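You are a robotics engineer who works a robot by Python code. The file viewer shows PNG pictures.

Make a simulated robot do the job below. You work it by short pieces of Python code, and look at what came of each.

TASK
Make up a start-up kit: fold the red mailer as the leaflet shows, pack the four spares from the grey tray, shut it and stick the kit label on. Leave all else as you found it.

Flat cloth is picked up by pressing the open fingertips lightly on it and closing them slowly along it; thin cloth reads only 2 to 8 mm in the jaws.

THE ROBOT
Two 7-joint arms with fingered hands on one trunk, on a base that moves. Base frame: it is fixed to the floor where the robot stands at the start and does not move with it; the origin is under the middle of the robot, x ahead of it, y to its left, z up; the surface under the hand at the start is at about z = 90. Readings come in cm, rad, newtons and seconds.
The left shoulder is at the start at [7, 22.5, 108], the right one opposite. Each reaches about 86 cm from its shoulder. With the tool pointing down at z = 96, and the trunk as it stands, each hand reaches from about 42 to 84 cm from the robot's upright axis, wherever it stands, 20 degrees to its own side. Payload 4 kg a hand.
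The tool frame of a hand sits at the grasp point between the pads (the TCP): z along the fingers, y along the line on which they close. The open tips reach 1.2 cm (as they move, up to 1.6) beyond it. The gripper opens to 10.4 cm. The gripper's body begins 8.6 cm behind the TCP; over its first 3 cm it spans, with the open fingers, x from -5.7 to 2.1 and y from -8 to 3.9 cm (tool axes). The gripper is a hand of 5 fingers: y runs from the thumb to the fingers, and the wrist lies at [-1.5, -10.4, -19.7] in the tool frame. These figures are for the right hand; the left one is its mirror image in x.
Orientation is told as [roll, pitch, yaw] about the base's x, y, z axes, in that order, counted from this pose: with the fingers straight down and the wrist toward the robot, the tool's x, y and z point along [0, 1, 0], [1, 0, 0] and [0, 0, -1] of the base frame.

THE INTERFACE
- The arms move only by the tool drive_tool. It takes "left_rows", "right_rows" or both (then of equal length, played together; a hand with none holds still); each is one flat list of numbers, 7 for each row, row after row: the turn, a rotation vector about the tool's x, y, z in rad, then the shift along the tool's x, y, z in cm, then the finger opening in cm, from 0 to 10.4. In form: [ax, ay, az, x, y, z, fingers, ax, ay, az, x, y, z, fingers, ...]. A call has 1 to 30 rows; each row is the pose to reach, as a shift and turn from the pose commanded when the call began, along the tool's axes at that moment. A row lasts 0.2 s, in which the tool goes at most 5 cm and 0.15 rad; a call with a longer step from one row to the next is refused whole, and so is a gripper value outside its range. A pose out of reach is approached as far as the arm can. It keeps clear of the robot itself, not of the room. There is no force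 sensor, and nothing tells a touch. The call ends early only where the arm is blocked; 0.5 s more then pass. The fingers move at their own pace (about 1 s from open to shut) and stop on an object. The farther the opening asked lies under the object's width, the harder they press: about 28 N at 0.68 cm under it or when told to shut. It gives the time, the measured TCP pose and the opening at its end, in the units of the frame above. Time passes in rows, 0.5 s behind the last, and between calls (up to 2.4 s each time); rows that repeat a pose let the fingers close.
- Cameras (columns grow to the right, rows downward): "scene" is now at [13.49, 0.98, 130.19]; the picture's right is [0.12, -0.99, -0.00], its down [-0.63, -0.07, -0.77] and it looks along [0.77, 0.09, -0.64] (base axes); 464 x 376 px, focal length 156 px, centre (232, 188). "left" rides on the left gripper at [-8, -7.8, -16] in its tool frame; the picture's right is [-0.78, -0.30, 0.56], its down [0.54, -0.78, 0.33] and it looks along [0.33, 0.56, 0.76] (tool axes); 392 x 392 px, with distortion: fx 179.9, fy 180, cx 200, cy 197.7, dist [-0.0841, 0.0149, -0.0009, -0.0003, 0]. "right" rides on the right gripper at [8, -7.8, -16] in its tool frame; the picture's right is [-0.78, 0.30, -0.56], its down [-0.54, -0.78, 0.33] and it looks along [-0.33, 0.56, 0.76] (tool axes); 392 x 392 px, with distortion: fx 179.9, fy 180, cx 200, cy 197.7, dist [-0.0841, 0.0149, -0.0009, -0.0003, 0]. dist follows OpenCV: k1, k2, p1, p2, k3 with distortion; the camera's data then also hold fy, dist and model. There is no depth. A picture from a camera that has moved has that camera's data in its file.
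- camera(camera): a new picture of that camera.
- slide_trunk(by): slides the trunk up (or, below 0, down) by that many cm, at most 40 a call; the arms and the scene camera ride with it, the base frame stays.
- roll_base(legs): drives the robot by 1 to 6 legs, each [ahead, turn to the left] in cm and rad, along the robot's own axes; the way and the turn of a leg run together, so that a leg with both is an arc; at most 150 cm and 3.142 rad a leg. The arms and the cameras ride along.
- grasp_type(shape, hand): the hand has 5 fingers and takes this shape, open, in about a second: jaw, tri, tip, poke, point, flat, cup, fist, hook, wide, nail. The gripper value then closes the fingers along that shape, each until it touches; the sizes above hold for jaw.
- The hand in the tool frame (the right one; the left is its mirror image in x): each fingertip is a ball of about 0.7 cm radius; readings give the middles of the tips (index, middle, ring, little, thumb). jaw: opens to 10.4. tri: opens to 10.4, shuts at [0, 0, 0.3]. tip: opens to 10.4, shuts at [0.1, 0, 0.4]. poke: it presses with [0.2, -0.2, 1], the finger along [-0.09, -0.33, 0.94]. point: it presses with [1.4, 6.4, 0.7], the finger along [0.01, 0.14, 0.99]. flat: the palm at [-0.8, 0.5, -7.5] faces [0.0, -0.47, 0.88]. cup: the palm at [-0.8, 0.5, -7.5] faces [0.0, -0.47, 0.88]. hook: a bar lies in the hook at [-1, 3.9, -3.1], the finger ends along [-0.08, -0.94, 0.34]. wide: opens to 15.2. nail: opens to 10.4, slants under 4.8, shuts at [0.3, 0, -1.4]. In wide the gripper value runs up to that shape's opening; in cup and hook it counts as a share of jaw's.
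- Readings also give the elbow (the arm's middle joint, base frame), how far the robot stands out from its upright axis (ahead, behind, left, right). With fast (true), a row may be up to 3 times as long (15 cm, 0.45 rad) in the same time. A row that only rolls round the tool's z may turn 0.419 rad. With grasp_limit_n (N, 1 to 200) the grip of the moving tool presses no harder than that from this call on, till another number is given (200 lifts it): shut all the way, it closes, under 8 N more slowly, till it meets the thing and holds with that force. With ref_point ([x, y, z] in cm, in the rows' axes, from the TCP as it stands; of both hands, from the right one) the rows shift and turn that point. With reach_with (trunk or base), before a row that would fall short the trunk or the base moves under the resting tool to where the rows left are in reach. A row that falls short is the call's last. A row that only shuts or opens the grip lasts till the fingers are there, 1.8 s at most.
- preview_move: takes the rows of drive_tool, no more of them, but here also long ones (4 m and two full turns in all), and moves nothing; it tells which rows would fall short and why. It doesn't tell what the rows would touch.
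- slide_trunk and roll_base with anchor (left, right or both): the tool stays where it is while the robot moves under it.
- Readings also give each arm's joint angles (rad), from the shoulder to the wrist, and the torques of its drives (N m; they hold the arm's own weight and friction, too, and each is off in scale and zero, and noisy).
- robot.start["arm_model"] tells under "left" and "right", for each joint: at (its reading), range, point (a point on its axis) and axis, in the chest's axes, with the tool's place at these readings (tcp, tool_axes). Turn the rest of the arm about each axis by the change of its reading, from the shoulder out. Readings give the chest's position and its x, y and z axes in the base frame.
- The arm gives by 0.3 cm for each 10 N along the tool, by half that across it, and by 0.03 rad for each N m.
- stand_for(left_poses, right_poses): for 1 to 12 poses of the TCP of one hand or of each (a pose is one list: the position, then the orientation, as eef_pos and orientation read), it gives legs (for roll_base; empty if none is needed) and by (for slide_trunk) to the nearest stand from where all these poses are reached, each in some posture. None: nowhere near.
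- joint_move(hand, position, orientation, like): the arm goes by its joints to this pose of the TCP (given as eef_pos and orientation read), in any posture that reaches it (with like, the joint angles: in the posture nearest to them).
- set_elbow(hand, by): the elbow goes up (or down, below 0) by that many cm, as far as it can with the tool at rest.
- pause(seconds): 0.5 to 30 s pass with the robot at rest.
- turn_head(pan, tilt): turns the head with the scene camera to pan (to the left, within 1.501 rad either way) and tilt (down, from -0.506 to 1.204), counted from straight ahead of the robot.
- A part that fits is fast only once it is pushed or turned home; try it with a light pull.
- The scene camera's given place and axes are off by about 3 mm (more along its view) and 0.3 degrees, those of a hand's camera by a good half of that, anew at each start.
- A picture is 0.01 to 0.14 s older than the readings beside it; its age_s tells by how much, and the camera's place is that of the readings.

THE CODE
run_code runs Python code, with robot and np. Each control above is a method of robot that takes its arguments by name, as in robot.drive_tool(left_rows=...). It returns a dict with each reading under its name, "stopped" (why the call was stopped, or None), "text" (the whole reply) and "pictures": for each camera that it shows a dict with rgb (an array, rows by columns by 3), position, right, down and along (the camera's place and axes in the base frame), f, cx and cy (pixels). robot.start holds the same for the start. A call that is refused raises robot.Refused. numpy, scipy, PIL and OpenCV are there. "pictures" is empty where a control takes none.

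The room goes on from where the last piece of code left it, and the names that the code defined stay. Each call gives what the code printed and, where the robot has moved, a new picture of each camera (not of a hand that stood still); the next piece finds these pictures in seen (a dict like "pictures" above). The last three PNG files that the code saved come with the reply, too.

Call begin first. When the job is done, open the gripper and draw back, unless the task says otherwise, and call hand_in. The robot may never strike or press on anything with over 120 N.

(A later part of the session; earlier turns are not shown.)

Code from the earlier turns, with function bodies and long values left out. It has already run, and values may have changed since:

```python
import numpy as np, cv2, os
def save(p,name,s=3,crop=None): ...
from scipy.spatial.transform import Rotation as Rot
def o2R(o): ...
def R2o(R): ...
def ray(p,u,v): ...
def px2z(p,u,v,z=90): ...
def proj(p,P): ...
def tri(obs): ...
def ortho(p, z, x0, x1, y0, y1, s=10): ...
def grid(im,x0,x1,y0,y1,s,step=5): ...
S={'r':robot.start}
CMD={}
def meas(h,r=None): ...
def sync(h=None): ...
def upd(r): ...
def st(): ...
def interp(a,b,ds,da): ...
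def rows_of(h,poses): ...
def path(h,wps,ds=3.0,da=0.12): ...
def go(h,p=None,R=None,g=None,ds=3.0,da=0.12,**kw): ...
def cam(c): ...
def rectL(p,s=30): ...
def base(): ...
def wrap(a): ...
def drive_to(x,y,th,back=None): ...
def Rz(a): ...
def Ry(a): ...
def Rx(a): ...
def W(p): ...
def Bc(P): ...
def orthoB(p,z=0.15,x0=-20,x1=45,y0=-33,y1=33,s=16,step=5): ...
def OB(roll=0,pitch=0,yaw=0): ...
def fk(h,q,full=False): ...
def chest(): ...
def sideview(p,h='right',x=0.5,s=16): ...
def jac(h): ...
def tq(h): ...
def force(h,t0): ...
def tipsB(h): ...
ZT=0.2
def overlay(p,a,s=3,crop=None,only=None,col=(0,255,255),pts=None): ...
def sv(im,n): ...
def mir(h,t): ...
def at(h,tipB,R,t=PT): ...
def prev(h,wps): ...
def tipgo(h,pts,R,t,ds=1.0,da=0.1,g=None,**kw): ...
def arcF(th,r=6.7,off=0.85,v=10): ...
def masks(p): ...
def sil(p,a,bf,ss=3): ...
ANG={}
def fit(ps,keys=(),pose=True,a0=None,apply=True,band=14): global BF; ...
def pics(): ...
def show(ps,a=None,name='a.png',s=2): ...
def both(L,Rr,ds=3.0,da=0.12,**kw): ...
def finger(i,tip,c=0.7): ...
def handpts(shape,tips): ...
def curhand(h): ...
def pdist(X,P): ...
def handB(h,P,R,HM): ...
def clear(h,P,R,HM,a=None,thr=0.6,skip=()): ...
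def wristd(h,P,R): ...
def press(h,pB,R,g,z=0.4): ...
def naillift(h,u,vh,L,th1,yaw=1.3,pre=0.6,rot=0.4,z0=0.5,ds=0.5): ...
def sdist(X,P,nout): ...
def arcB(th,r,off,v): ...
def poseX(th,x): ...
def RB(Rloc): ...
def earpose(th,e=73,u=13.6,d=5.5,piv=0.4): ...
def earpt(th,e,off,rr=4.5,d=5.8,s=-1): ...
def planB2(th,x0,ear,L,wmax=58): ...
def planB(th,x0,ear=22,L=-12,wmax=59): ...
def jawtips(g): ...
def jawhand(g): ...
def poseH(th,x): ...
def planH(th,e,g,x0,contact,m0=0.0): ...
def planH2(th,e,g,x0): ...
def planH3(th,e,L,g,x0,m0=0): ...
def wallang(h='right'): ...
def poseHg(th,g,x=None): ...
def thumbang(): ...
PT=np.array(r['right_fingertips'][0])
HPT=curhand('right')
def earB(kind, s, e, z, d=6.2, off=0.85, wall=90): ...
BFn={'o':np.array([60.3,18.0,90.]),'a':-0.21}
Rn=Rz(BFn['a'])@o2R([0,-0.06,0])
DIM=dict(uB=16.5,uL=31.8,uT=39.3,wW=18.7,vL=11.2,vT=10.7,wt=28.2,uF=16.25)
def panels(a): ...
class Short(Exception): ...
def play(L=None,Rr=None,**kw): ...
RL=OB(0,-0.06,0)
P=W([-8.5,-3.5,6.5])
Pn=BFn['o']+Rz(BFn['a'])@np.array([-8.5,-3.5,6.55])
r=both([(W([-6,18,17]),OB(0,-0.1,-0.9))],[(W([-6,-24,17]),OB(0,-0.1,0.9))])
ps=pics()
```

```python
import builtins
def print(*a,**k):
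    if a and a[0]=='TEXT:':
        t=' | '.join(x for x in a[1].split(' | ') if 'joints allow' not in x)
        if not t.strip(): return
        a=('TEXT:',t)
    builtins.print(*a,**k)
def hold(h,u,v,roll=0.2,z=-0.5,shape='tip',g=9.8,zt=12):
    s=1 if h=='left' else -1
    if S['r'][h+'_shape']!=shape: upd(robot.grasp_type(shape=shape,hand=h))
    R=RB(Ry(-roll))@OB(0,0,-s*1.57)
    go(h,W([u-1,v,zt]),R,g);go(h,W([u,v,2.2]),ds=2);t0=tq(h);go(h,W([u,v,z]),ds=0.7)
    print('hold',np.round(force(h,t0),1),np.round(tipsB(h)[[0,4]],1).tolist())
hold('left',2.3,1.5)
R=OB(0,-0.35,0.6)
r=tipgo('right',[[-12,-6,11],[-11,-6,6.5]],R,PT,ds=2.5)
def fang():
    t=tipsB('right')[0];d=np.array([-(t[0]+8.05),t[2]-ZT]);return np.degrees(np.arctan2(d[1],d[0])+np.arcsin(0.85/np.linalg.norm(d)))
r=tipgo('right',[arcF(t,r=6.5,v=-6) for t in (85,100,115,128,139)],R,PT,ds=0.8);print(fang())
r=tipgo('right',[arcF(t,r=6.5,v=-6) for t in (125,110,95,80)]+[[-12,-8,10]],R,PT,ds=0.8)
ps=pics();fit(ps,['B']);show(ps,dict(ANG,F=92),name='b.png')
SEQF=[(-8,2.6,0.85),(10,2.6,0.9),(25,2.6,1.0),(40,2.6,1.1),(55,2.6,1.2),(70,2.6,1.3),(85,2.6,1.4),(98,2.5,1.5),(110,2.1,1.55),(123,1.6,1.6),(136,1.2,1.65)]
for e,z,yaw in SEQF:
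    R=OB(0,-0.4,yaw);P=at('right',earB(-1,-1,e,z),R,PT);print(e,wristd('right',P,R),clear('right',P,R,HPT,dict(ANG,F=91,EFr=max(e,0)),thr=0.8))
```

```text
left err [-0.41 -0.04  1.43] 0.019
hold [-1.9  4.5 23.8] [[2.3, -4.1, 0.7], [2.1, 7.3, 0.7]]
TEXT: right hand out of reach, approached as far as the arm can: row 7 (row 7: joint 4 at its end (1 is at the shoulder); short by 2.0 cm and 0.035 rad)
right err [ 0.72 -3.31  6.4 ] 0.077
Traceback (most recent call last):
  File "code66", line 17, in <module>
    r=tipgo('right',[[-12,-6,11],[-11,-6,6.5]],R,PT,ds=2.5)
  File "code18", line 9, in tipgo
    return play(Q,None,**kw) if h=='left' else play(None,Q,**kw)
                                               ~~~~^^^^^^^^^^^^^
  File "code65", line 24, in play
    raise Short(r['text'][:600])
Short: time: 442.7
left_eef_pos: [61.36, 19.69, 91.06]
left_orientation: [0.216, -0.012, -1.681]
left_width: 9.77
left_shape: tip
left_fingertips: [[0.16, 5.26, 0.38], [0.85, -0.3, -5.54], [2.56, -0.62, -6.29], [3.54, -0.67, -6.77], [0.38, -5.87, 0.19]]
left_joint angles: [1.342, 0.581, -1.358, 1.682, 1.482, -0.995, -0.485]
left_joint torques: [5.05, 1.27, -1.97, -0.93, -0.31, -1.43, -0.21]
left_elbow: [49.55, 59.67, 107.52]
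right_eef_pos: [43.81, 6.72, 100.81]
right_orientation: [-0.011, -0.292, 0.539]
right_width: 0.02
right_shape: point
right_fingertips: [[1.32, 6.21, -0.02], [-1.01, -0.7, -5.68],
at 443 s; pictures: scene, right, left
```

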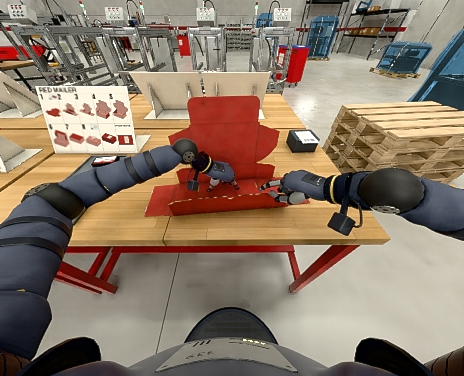

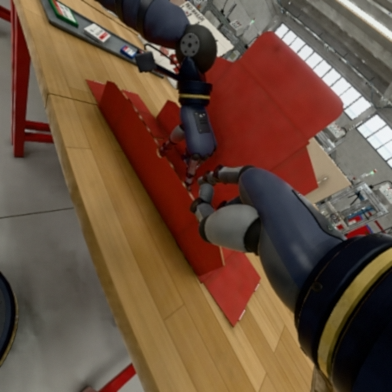

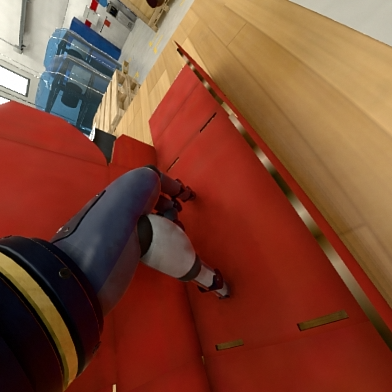

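```python
r=go('left',W([2.3,1.5,2.5]),ds=1)
r=upd(robot.roll_base(legs=[[-8,0]],anchor='both'));sync();CMD['left'][2]=9.8
r=go('left',W([2.3,1.5,2.2]),RB(Ry(-0.2))@OB(0,0,-1.57));r=go('left',W([2.3,1.5,-0.5]),ds=0.7);st()
R=OB(0,-0.35,0.6);print(wristd('right',at('right',[-12,-6,11],R,PT),R))
r=tipgo('right',[[-12,-6,11],[-11,-6,6.5]],R,PT,ds=2.5)
def fang():
    t=tipsB('right')[0];d=np.array([-(t[0]+8.05),t[2]-ZT]);return np.degrees(np.arctan2(d[1],d[0])+np.arcsin(0.85/np.linalg.norm(d)))
r=tipgo('right',[arcF(t,r=6.5,v=-6) for t in (85,100,115,128,139)],R,PT,ds=0.8);print(fang())
r=tipgo('right',[arcF(t,r=6.5,v=-6) for t in (125,110,95,80)]+[[-12,-8,10]],R,PT,ds=0.8)
ps=pics();fit(ps,['B']);show(ps,dict(ANG,F=92),name='b.png')
SEQF=[(-8,2.6,0.85),(10,2.6,0.9),(25,2.6,1.0),(40,2.6,1.1),(55,2.6,1.2),(70,2.6,1.3),(85,2.6,1.4),(98,2.5,1.5),(110,2.1,1.55),(123,1.6,1.6),(136,1.2,1.65)]
for e,z,yaw in SEQF:
    R=OB(0,-0.4,yaw);P=at('right',earB(-1,-1,e,z),R,PT);print(e,wristd('right',P,R),clear('right',P,R,HPT,dict(ANG,F=91,EFr=max(e,0)),thr=0.8))
```

```text
left err [-0.1  -0.07  1.57] 0.02
left [61.61, 19.86, 91.07] [0.218, -0.009, -1.681] w 9.53 tip q [1.356, 0.415, -1.311, 1.264, 1.606, -1.04, -0.784] el [42.77, 56.0, 107.77]
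right [43.29, 6.73, 100.92] [-0.012, -0.292, 0.536] w 0.02 point q [1.326, 1.131, -1.183, 2.231, 1.243, -0.885, 0.417] el [9.5, -24.1, 110.99]
t 447.8 base [-1.17, 31.31, -0.216] chest [-1.5, 31.16, 113.75]
28.5
135.85911770252386
fit [59.35 18.8  90.  ] -0.12 {'F': 86, 'EBr': 6, 'B': 88, 'L': 0} cost 3982
-8 40.3 
10 43.2 EFr/idxD:0.1 EFr/idxM:0.2
25 46.8 EFr/idxD:0.1 EFr/idxM:0.3
40 50.0 EFr/idxD:0.1 EFr/idxM:0.3
55 53.0 EFr/idxD:0.1 EFr/idxM:0.3
70 55.6 EFr/idxD:0.1 EFr/idxM:0.3
85 57.8 EFr/idxD:0.1 EFr/idxM:0.3
98 59.8 EFr/idxD:0.1 EFr/idxM:0.3
110 60.4 EFr/idxD:0.1 EFr/idxM:0.3
123 60.8 EFr/idxD:0.1 EFr/idxM:0.3 base/idxD:0.6 table/idxD:0.8
136 60.9 EFr/idxD:0.1 base/idxD:0.2 EFr/idxM:0.3 table/idxD:0.4
at 456 s; pictures: scene, right, left, b.png
```

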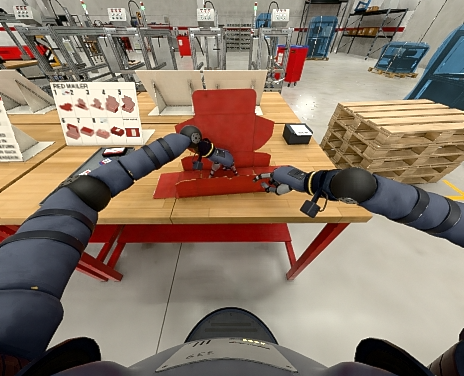

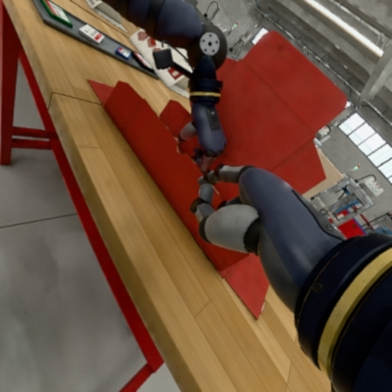

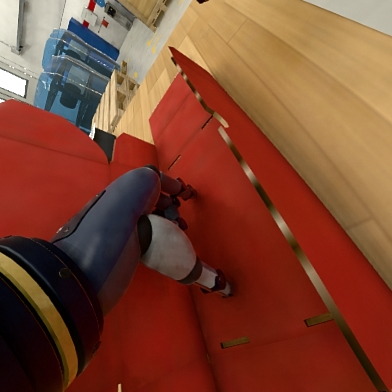

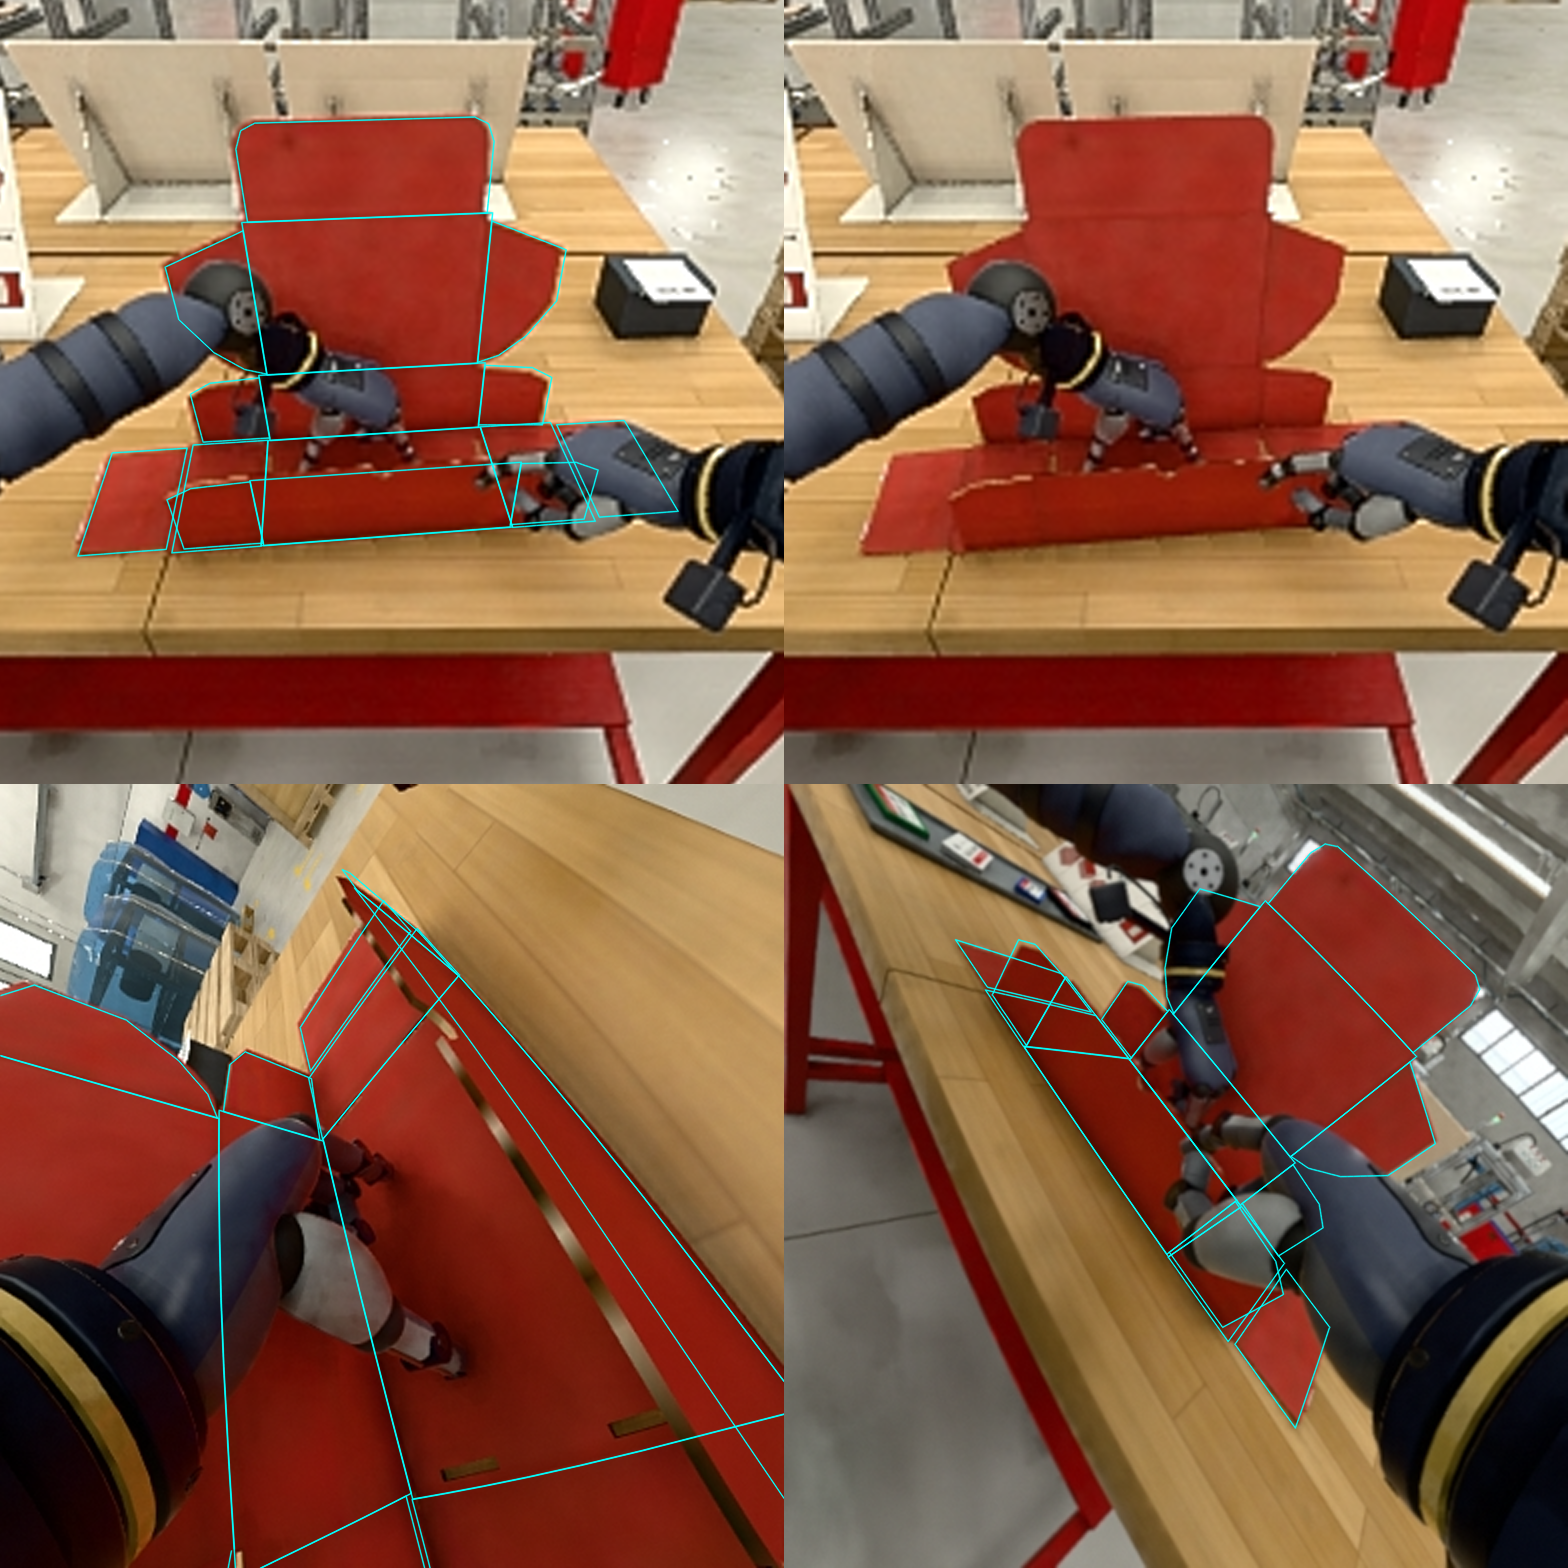

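```python
import inspect
ANG['F']=98
ps=pics();show(ps)
```

```text
at 456 s; pictures: a.png
```

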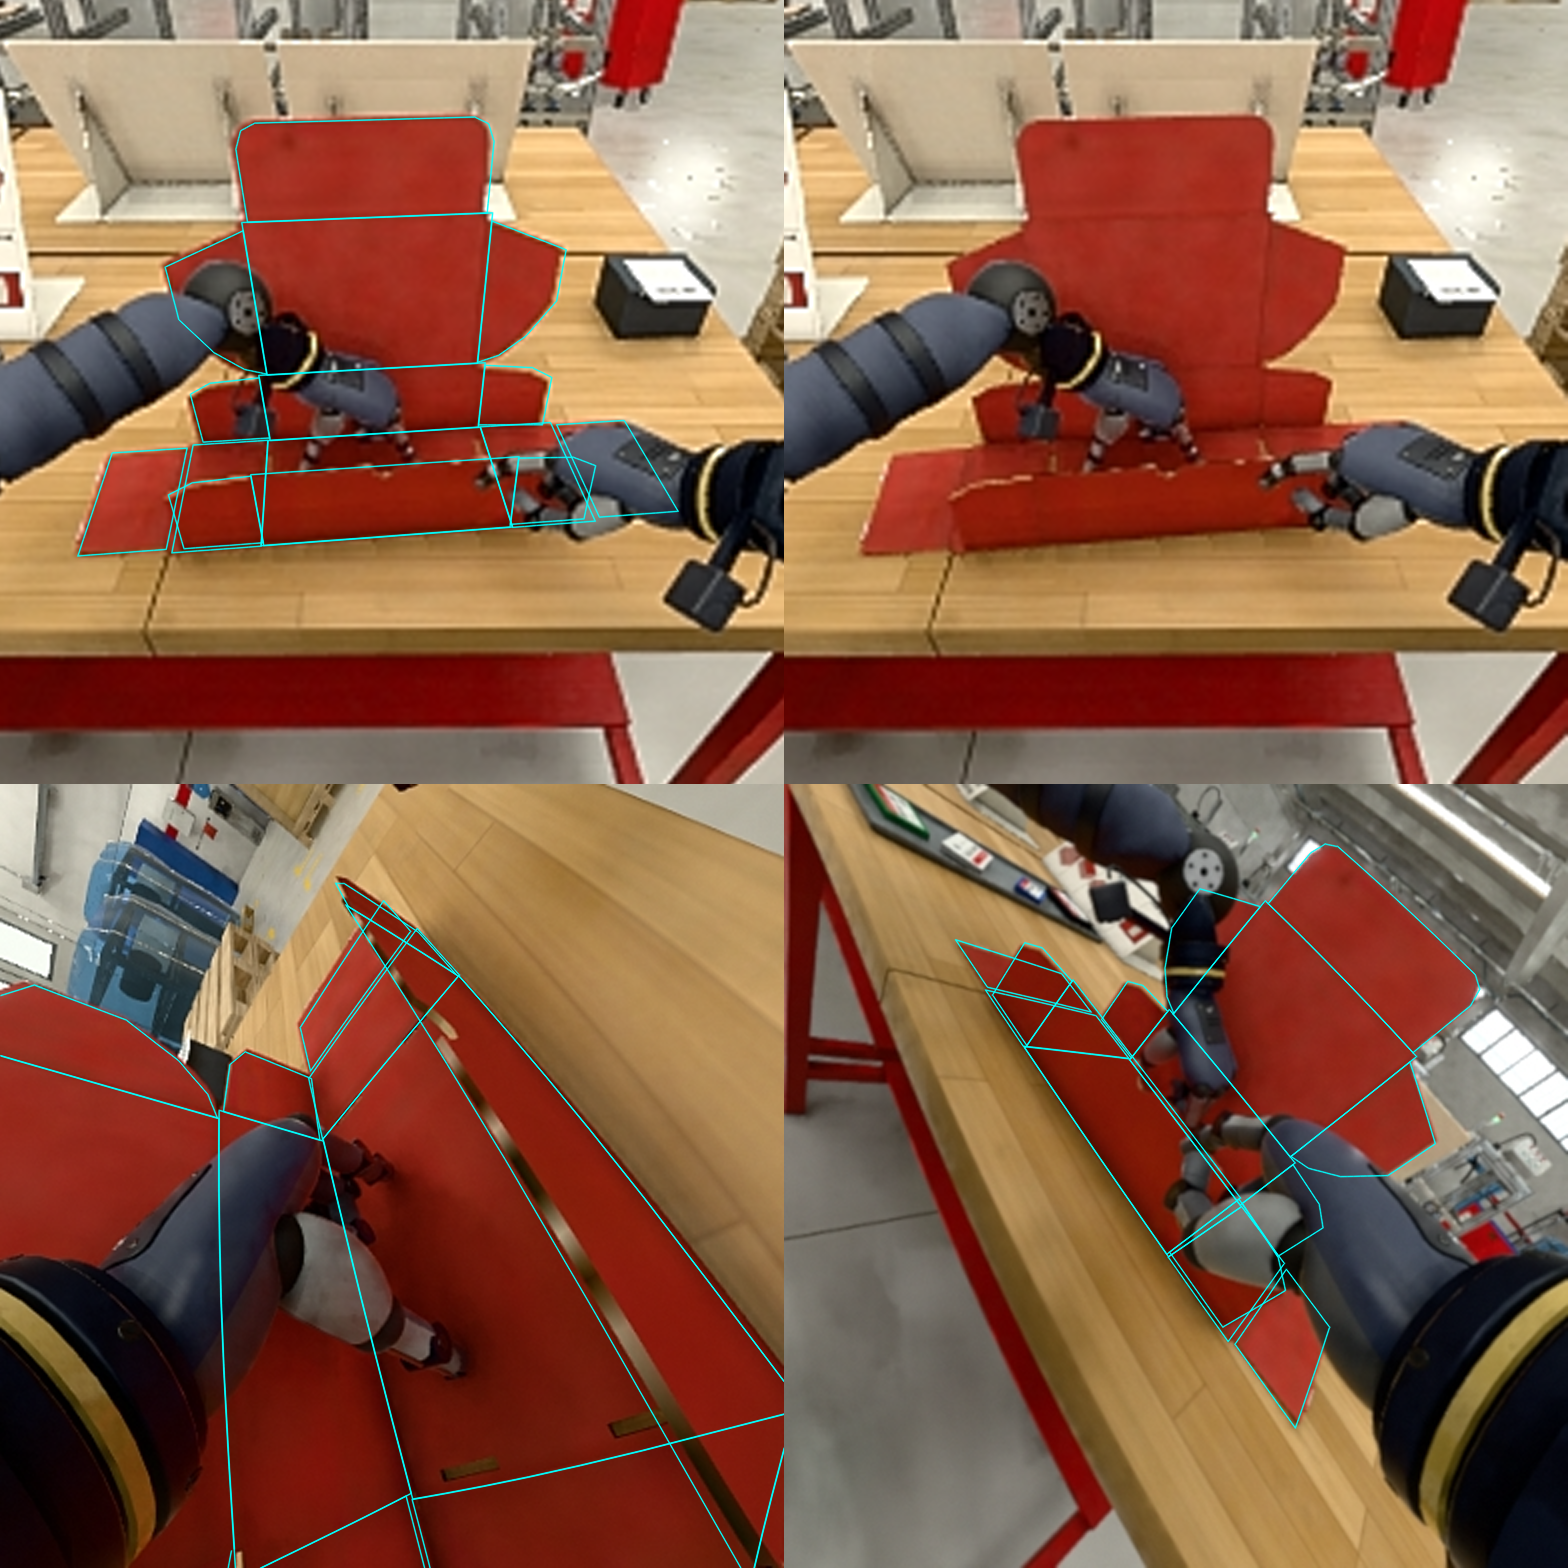

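```python
print(S['r']['text'][:1500])
go('left',W([2.3,1.5,3.0]),ds=1.5)
sync()
upd(robot.roll_base(legs=[[7,0]],anchor='both'));sync();st()
print(np.round(tipsB('left'),1),np.round(tipsB('right'),1))
ANG['F']=97
for e,z,yw in SEQF:
    R=OB(0,-0.4,yw);P=at('right',earB(-1,-1,e,z,wall=95),R)
    a=dict(ANG);a['EFr']=max(e,0)
    print(e,np.round(earB(-1,-1,e,z,wall=95),1),wristd('right',P,R),clear('right',P,R,HPT,a))
```

```text
time: 456.0
left_eef_pos: [61.74, 19.74, 91.09]
left_orientation: [0.22, -0.005, -1.686]
left_width: 9.53
left_shape: tip
left_fingertips: [[0.02, 5.32, 0.33], [0.86, -0.41, -4.69], [2.48, -0.74, -5.59], [3.57, -0.85, -6.2], [-0.02, -5.91, 0.19]]
left_joint angles: [1.36, 0.41, -1.311, 1.253, 1.607, -1.047, -0.792]
left_joint torques: [2.61, 0.91, -4.25, -0.92, -0.29, -2.19, 0.1]
left_elbow: [42.72, 55.98, 107.72]
right_eef_pos: [41.82, 8.36, 98.16]
right_orientation: [-0.005, -0.349, 0.489]
right_width: 9.59
right_shape: point
right_fingertips: [[1.25, 6.23, -0.05], [-1.01, -0.7, -5.68], [-2.43, -0.99, -6.34], [-3.73, -1.01, -6.72], [1.74, 3.12, -2.65]]
right_joint angles: [1.208, 1.155, -1.19, 2.346, 0.979, -0.833, 0.625]
right_joint torques: [9.76, 1.17, 7.02, -0.77, -0.58, 0.49, 0.16]
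right_elbow: [8.13, -24.33, 108.95]
right joints allow a turn about the tool's z of: [2.094, -3.665]
trunk travel left (down, up): [-63.2, 30.8]
robot x, y, heading: [-1.16, 31.31, -0.216]
stands out: [68.6, 27.0, 41.5, 58.9]
chest position: [-1.39, 31.08, 113.62]
chest axes: [[0.9759, -0.2182, 0.0029], [0.2182, 0.9759, 0.0003], [-0.0029, 0.0004, 1.0]]
head pan, tilt: [0.0, 0.798]
left [61.79, 20.06, 92.74] [0.203, 0.0, -1.68] w 9.53 tip q [1.37, 0.513, -1.321, 1.494, 1.566, -1.056, -0.62] el [46.45, 58.19, 108.36]
right [42.05, 8.18, 97.98] [-0.002, -0.346, 0.487] w 9.59 point q [1.164, 1.234, -1.175, 2.494, 0.906, -0.853, 0.723] el [10.2, -25.55, 109.91]
t 459.4 base [3.49, 30.08, -0.223] chest [3.31, 30.01, 114.04]
Traceback (most recent call last):
  File "code70", line 5, in <module>
    print(np.round(tipsB('left'),1),np.round(tipsB('right'),1))
    ~~~~~^^^^^^^^^^^^^^^^^^^^^^^^^^^^^^^^^^^^^^^^^^^^^^^^^^^^^^
  File "code66", line 4, in print
    if a and a[0]=='TEXT:':
             ^^^^^^^^^^^^^
ValueError: The truth value of an array with more than one element is ambiguous. Use a.any() or a.all()
at 459 s; pictures: scene, left
```

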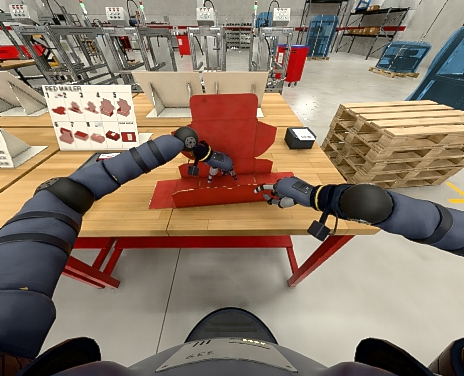

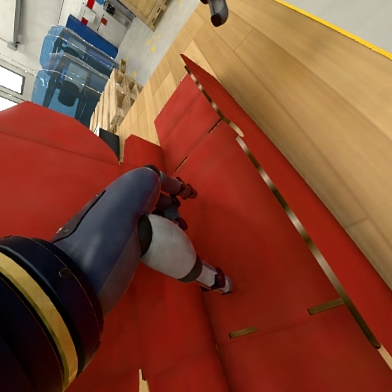

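```python
import builtins
print=builtins.print
print(S['r']['text'][:300])
print(np.round(tipsB('left'),1),np.round(tipsB('right'),1))
ANG['F']=97
for e,z,yw in SEQF:
    R=OB(0,-0.4,yw);P=at('right',earB(-1,-1,e,z,wall=95),R)
    a=dict(ANG);a['EFr']=max(e,0)
    print(e,np.round(earB(-1,-1,e,z,wall=95),1),wristd('right',P,R),clear('right',P,R,HPT,a))
```

```text
time: 459.4
left_eef_pos: [61.79, 20.06, 92.74]
left_orientation: [0.203, 0.0, -1.68]
left_width: 9.53
left_shape: tip
left_fingertips: [[0.02, 5.32, 0.33], [0.86, -0.41, -4.69], [2.48, -0.74, -5.59], [3.57, -0.85, -6.2], [-0.03, -5.58, 0.32]]
left_joint angles: [1.37, 0.513, -1.321, 1.494, 1.566, -
[[ 2.4 -3.8  2.4]
 [ 2.2  2.   7.5]
 [ 3.6  2.3  8.7]
 [ 4.5  2.4  9.5]
 [ 2.2  7.1  2.4]] [[-11.8  -8.3  10.1]
 [-17.5 -14.9  13.1]
 [-17.1 -16.4  13.6]
 [-16.4 -17.5  14. ]
 [-15.2 -10.   11.5]]
-8 [ -9.5 -18.1   2.6] 36.2 
10 [ -7.6 -18.3   2.6] 39.1 EFr/idxD:0.3
25 [ -6.  -18.    2.6] 42.5 EFr/idxD:0.3
40 [ -4.5 -17.3   2.6] 45.8 EFr/idxD:0.3
55 [ -3.3 -16.3   2.6] 48.7 EFr/idxD:0.3
70 [ -2.3 -15.    2.6] 51.2 EFr/idxD:0.3 EFr/idxM:0.6
85 [ -1.8 -13.4   2.6] 53.4 EFr/idxD:0.2 EFr/idxM:0.5
98 [ -1.6 -12.    2.5] 55.3 EFr/idxD:0.1 EFr/idxM:0.4
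110 [ -1.8 -10.7   2.1] 55.9 EFr/idxD:0.1 EFr/idxM:0.3
123 [-2.3 -9.4  1.6] 56.2 EFr/idxD:0.1 EFr/idxM:0.2
136 [-3.1 -8.2  1.2] 56.3 EFr/idxD:0 EFr/idxM:0.1 base/idxD:0.3 table/idxD:0.4
at 459 s; pictures: none, as the robot has not moved
```

```python
src=inspect.getsource(play).replace("'head pan','at ')","'head pan','at ','left joints','right joints')")
exec(src)
t0=tq('left');go('left',W([2.3,1.5,-0.5]),RB(Ry(-0.2))@OB(0,0,-1.57),ds=0.8);print(np.round(force('left',t0),1),np.round(tipsB('left')[[0,4]],1))
SEQF=[(-10,1.6,0.85),(10,1.6,0.9),(25,1.6,1.0),(40,1.6,1.1),(55,1.7,1.2),(70,1.8,1.3),(85,1.9,1.4),(98,1.9,1.5),(110,1.8,1.55),(123,1.5,1.6),(136,1.2,1.65)]
R0=OB(0,-0.4,0.85);p0=earB(-1,-1,-10,1.6,wall=95)
for p in ([-12,-14,9],[-11.5,-18,6],p0+[-1,0,0.5]):
    P=at('right',p,R0);print(p,wristd('right',P,R0),clear('right',P,R0,HPT))
tipgo('right',[[-12,-14,9],[-11.5,-18,6],p0+[-1,0,0.5],p0],R0,PT,ds=2)
print(np.round(tipsB('right')[0],1),p0)
seq=SEQF[1:5]
tipgo('right',[earB(-1,-1,e,z,wall=94) for e,z,y in seq],[OB(0,-0.4,y) for e,z,y in seq],PT,ds=0.7)
print(np.round(tipsB('right')[0],1))
a=dict(ANG);a['EFr']=55;a['F']=93
ps=pics();show(ps,a)
```

```text
left err [-0.21 -0.12  1.54] 0.016
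[-1.4  2.3 25. ] [[ 2.5 -4.1  0.7]
 [ 2.3  7.3  0.9]]
[-12, -14, 9] 31.4 
[-11.5, -18, 6] 34.3 
[-10.83440503 -18.00820712   2.1       ] 35.8 
right err [-0.47  0.26  0.19] 0.831
[-15.2 -18.3   3. ] [ -9.83440503 -18.00820712   1.6       ]
TEXT: right hand out of reach, approached as far as the arm can: row 23 (row 23: joint 6 at its end (1 is at the shoulder); short by 0.5 cm and 0.017 rad)
right err [-0.99 -0.54  0.85] 0.82
Traceback (most recent call last):
  File "code72", line 11, in <module>
    tipgo('right',[earB(-1,-1,e,z,wall=94) for e,z,y in seq],[OB(0,-0.4,y) for e,z,y in seq],PT,ds=0.7)
    ~~~~~^^^^^^^^^^^^^^^^^^^^^^^^^^^^^^^^^^^^^^^^^^^^^^^^^^^^^^^^^^^^^^^^^^^^^^^^^^^^^^^^^^^^^^^^^^^^^^
  File "code18", line 9, in tipgo
    return play(Q,None,**kw) if h=='left' else play(None,Q,**kw)
                                               ~~~~^^^^^^^^^^^^^
Short: time: 468.5
left_eef_pos: [61.98, 19.91, 90.89]
left_orientation: [0.22, 0.001, -1.683]
left_width: 9.38
left_shape: tip
left_fingertips: [[0.0, 5.75, 0.17], [0.86, -0.41, -4.69], [2.48, -0.74, -5.59], [3.57, -0.85, -6.2], [0.16, -6.11, 0.04]]
left_joint angles: [1.333, 0.506, -1.328, 1.482, 1.531, -1.023, -0.637]
left_joint torques: [3.74, -1.51, -2.41, 1.03, 0.99, -1.23, -0.06]
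left_elbow: [46.51, 58.33, 107.49]
right_eef_pos: [56.33, -1.74, 89.05]
right_orientation: [-0.346, -0.667, 1.98]
right_width: 0.0
right_shape: point
right_fingertips: [[1.8, 6.31, -0.02], [-1.01, -0.7, -5.68], [-2.43
at 468 s; pictures: scene, right, left
```

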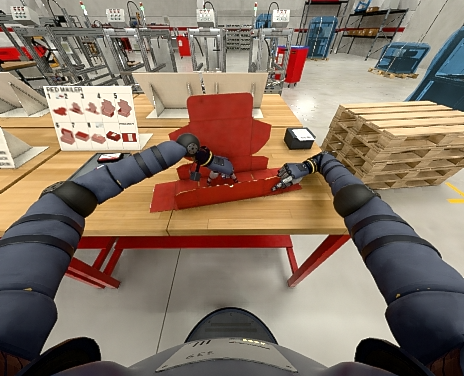

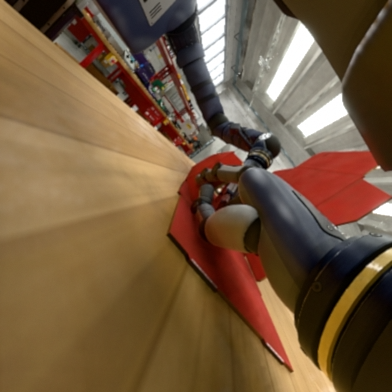

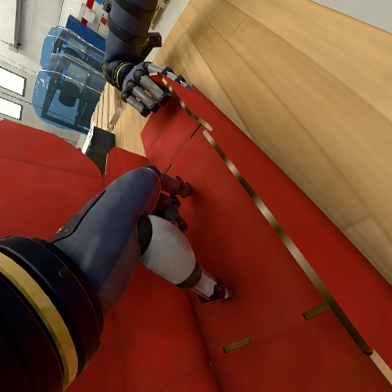

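```python
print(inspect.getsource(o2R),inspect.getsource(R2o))
R0=np.array([[0,1,0],[1,0,0],[0,0,-1]],float).T
print(S['r']['right_orientation'],R2o(meas('right')[1]))
sync('right');st()
ps=pics()
a0=dict(ANG)
a,bf=fit([ps[0]],keys=('F',),a0=a0,apply=True)
print(np.round(tipsB('right'),1))
show(ps)
```

```text
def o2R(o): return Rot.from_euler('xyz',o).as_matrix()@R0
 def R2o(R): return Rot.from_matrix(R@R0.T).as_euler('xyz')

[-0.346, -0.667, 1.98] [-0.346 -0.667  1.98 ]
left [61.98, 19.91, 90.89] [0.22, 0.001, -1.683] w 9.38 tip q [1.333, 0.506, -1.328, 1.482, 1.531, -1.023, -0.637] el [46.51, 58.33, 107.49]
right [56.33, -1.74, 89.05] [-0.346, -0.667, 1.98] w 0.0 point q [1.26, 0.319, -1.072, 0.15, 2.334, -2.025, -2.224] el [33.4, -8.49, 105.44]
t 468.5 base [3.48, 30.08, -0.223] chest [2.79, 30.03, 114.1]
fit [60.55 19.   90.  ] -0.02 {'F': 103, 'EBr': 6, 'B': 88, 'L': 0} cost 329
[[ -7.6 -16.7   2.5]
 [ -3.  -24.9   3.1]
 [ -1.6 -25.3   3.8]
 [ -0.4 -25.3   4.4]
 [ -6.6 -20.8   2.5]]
at 468 s; pictures: a.png
```

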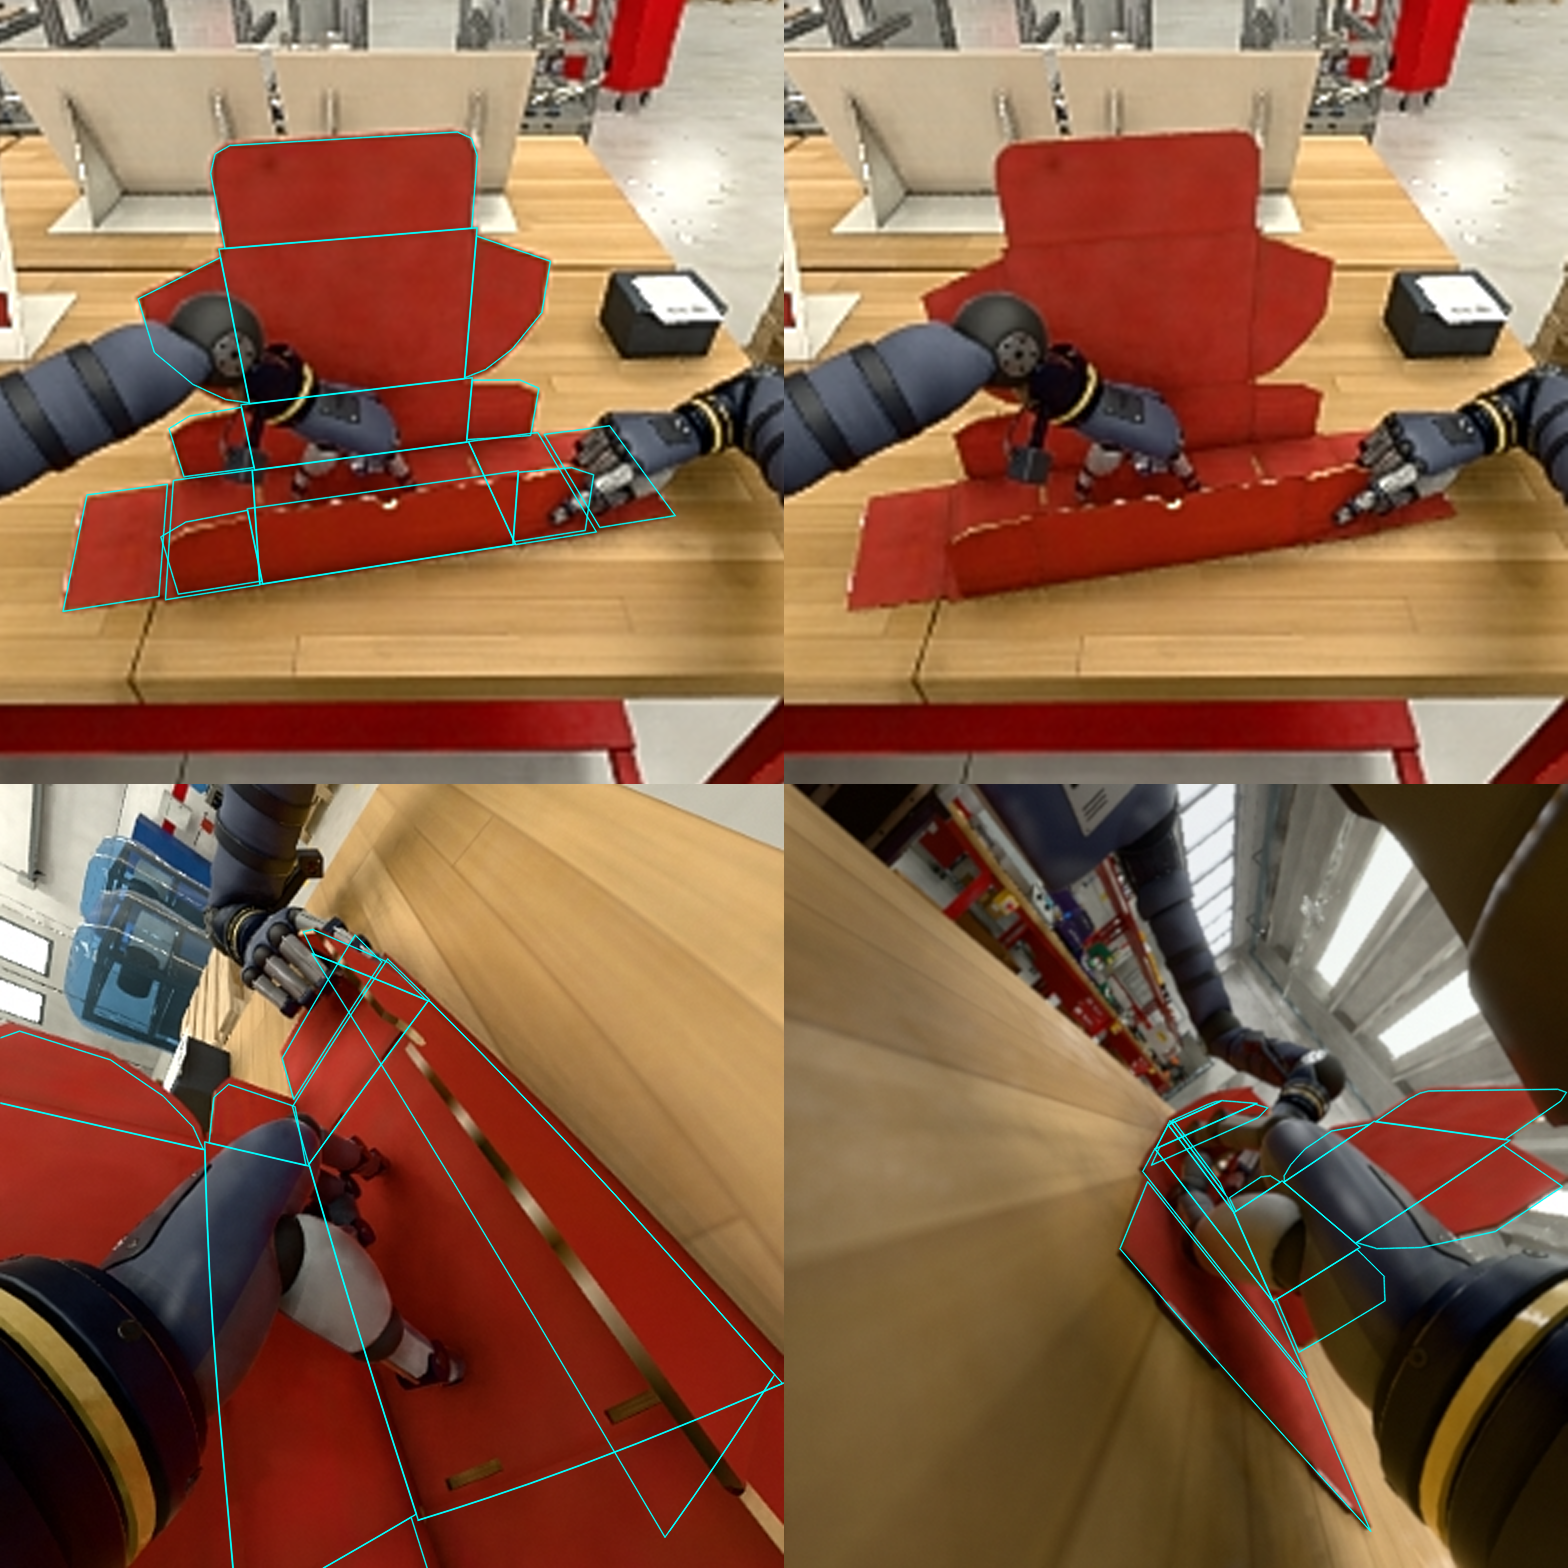

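```python
P,R=meas('right')
go('right',P+[-1.5,0.5,5],R,ds=1.0)
go('right',P+[-5,2,11],R,ds=2.0)
Ra=OB(0,-0.4,0.7)
go('right',at('right',[-12,-14,13],Ra),Ra)
st()
ps=pics()
a,bf=fit([ps[0],ps[2]],keys=('F','B','L'),apply=True)
show(ps)
```

```text
right err [ 0.39  0.42 -0.71] 0.016
right err [ 0.52  0.21 -0.69] 0.015
right err [ 0.67  0.52 -0.51] 0.012
left [62.04, 19.83, 90.94] [0.216, 0.004, -1.684] w 9.4 tip q [1.337, 0.504, -1.328, 1.482, 1.532, -1.028, -0.635] el [46.37, 58.06, 107.37]
right [45.17, 1.07, 100.15] [0.005, -0.398, 0.667] w 0.02 point q [1.241, 1.375, -1.206, 2.197, 1.672, -0.604, -0.14] el [5.78, -26.73, 111.79]
t 474.1 base [3.48, 30.08, -0.223] chest [3.06, 30.08, 114.02]
fit [60.55 18.85 90.  ] -0.014 {'F': 95, 'EBr': 6, 'B': 88, 'L': 1} cost 898
at 474 s; pictures: scene, right, a.png
```

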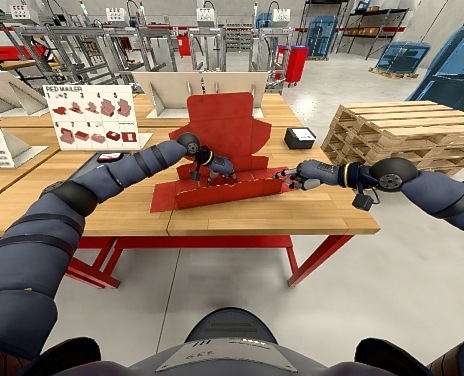

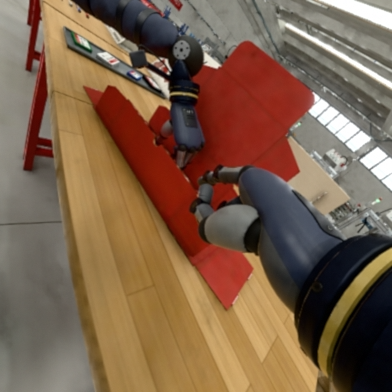

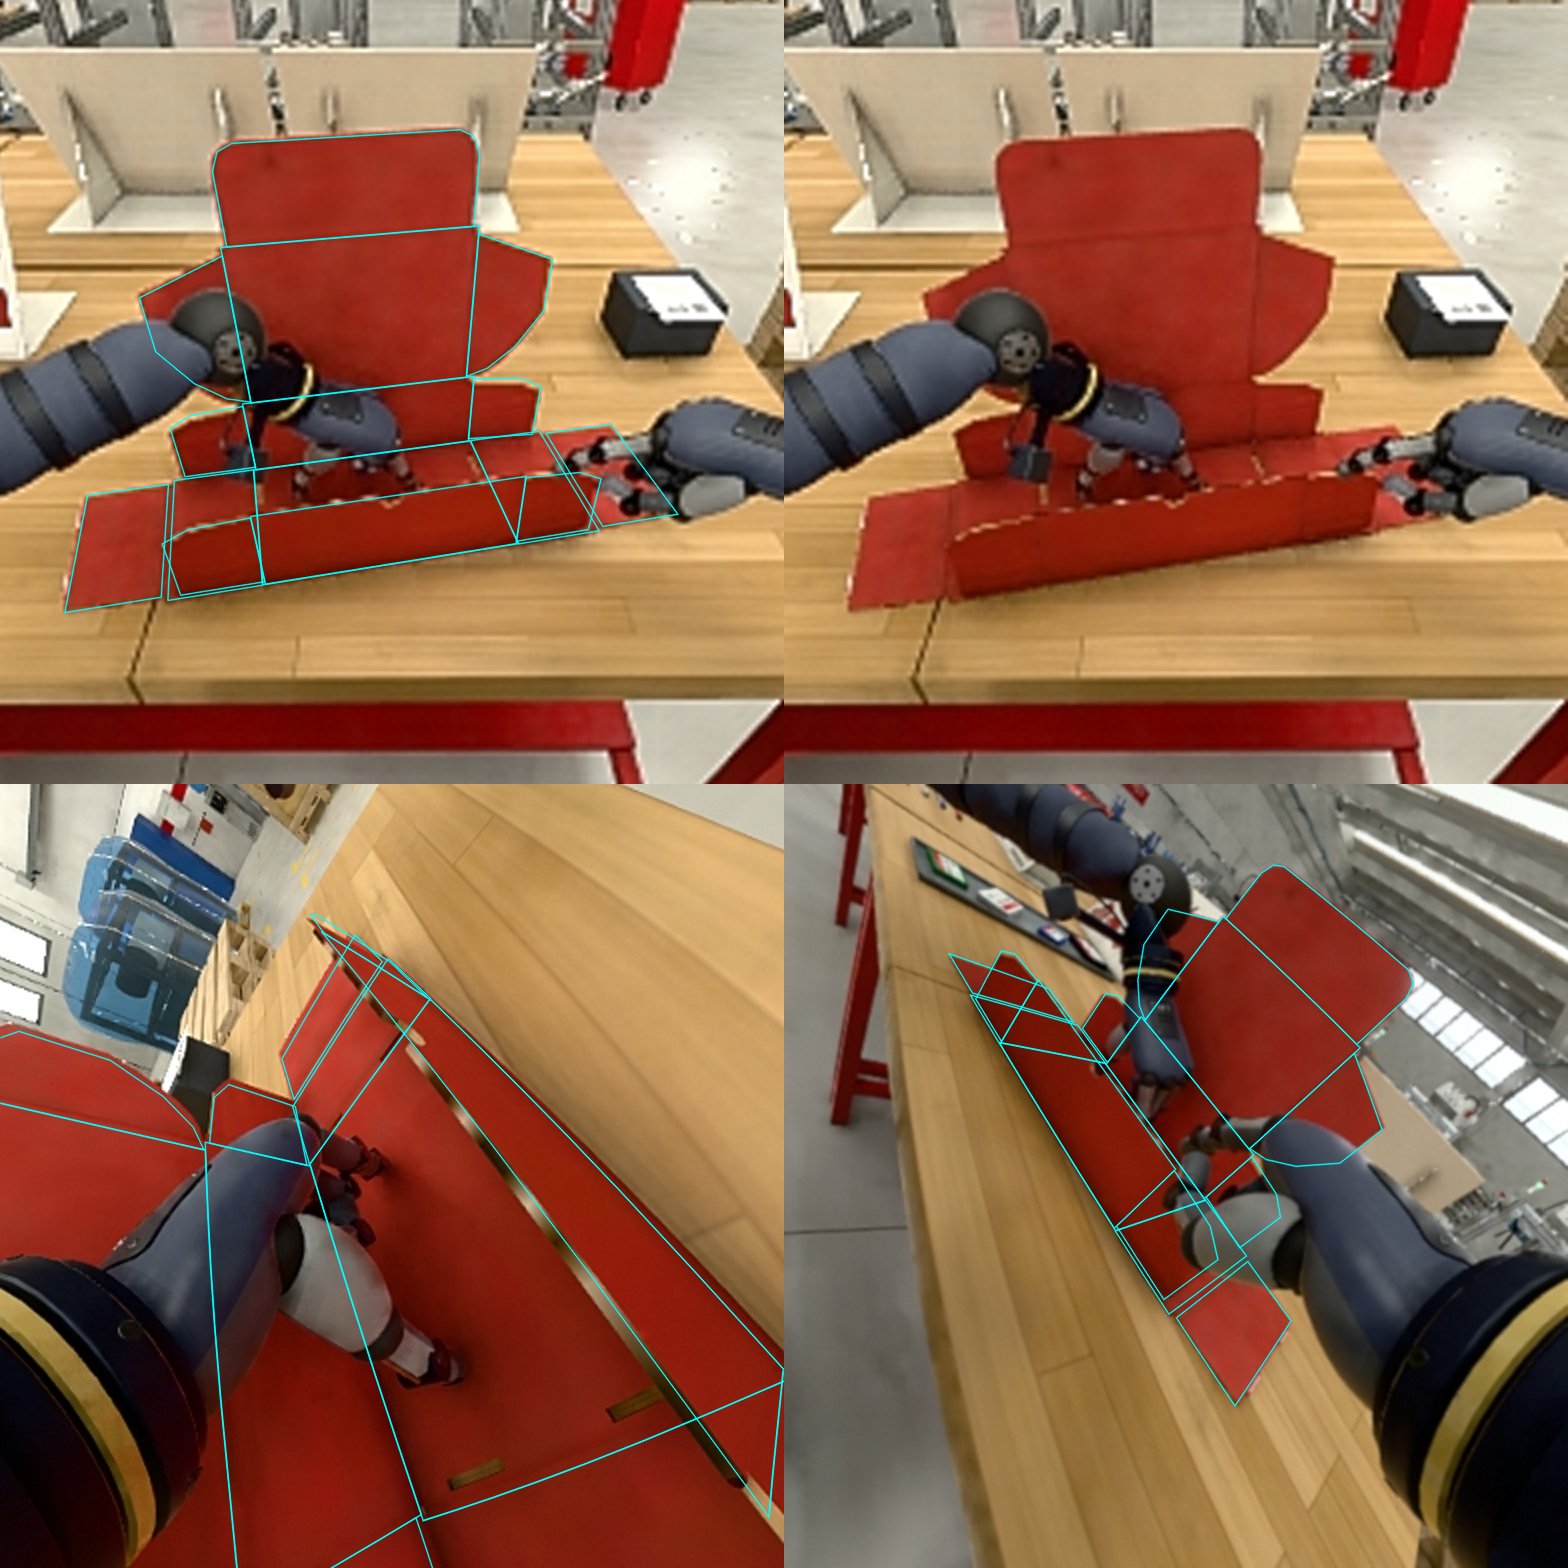

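```python
sync('right');ANG['F']=96
print(np.round(Bc([*base()[:2],90]),1),np.round(tipsB('left')[[0,4]],1))
for yw in (0.3,0.8,1.2):
  for pt in (-0.4,-0.1,0.1):
    Ra=OB(0,pt,yw);a=dict(ANG);a['F']=88
    P=at('right',[-7.45,-8,7.6],Ra)
    print(yw,pt,wristd('right',P,Ra),clear('right',P,Ra,HPT,a,thr=0.8))
```

```text
[-57.2  10.4   0. ] [[ 0.9 -4.8  0.7]
 [ 2.2  7.   1. ]]
0.3 -0.4 27.4 F/idxD:-0.2 F/idxM:0.2
0.3 -0.1 31.2 F/idxD:-0.1 F/idxM:0.6
0.3 0.1 35.2 F/idxD:-0 F/idxM:0.8
0.8 -0.4 36.7 F/idxD:-0.2 EFr/ringP:0.1 EFr/ringM:0.1 EFr/midM:0.2 EFr/midP:0.2 F/idxM:0.3 F/midP:0.5
0.8 -0.1 38.4 F/idxD:-0.1 F/idxM:0.5
0.8 0.1 40.7 F/idxD:-0.1 F/idxM:0.7
1.2 -0.4 45.9 EFr/midM:-0.2 EFr/midD:-0.2 F/idxD:-0.1 F/idxM:0.4 F/thD:0.5 EFr/midP:0.5 F/thM:0.6
1.2 -0.1 45.8 F/idxD:-0.1 F/idxM:0.5
1.2 0.1 46.5 F/idxD:-0.1 F/idxM:0.6
at 474 s; pictures: none, as the robot has not moved
```

```python
Ra=OB(0,-0.1,0.6)
tipgo('right',[[-9,-9,12],[-5.2,-8.5,11],[-5.2,-8.5,7.3]],Ra,PT,ds=2)
print(np.round(tipsB('right')[0],2))
tipgo('right',[[-7.6,-8.5,7.3]],Ra,PT,ds=0.5)
print(np.round(tipsB('right')[0],2))
p1=cam('left')
tipgo('right',[[-6,-8.5,7.5],[-6,-8.5,11.5],[-12,-14,11.5]],Ra,PT,ds=2)
p2=cam('left')
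a=dict(ANG);a['F']=90
sv(np.hstack([overlay(p1,a,2),overlay(p2,a,2)]),'a.png')
```

```text
[-5.31 -8.7   7.27]
[-7.88 -8.52  7.44]
at 480 s; pictures: scene, right, a.png
```

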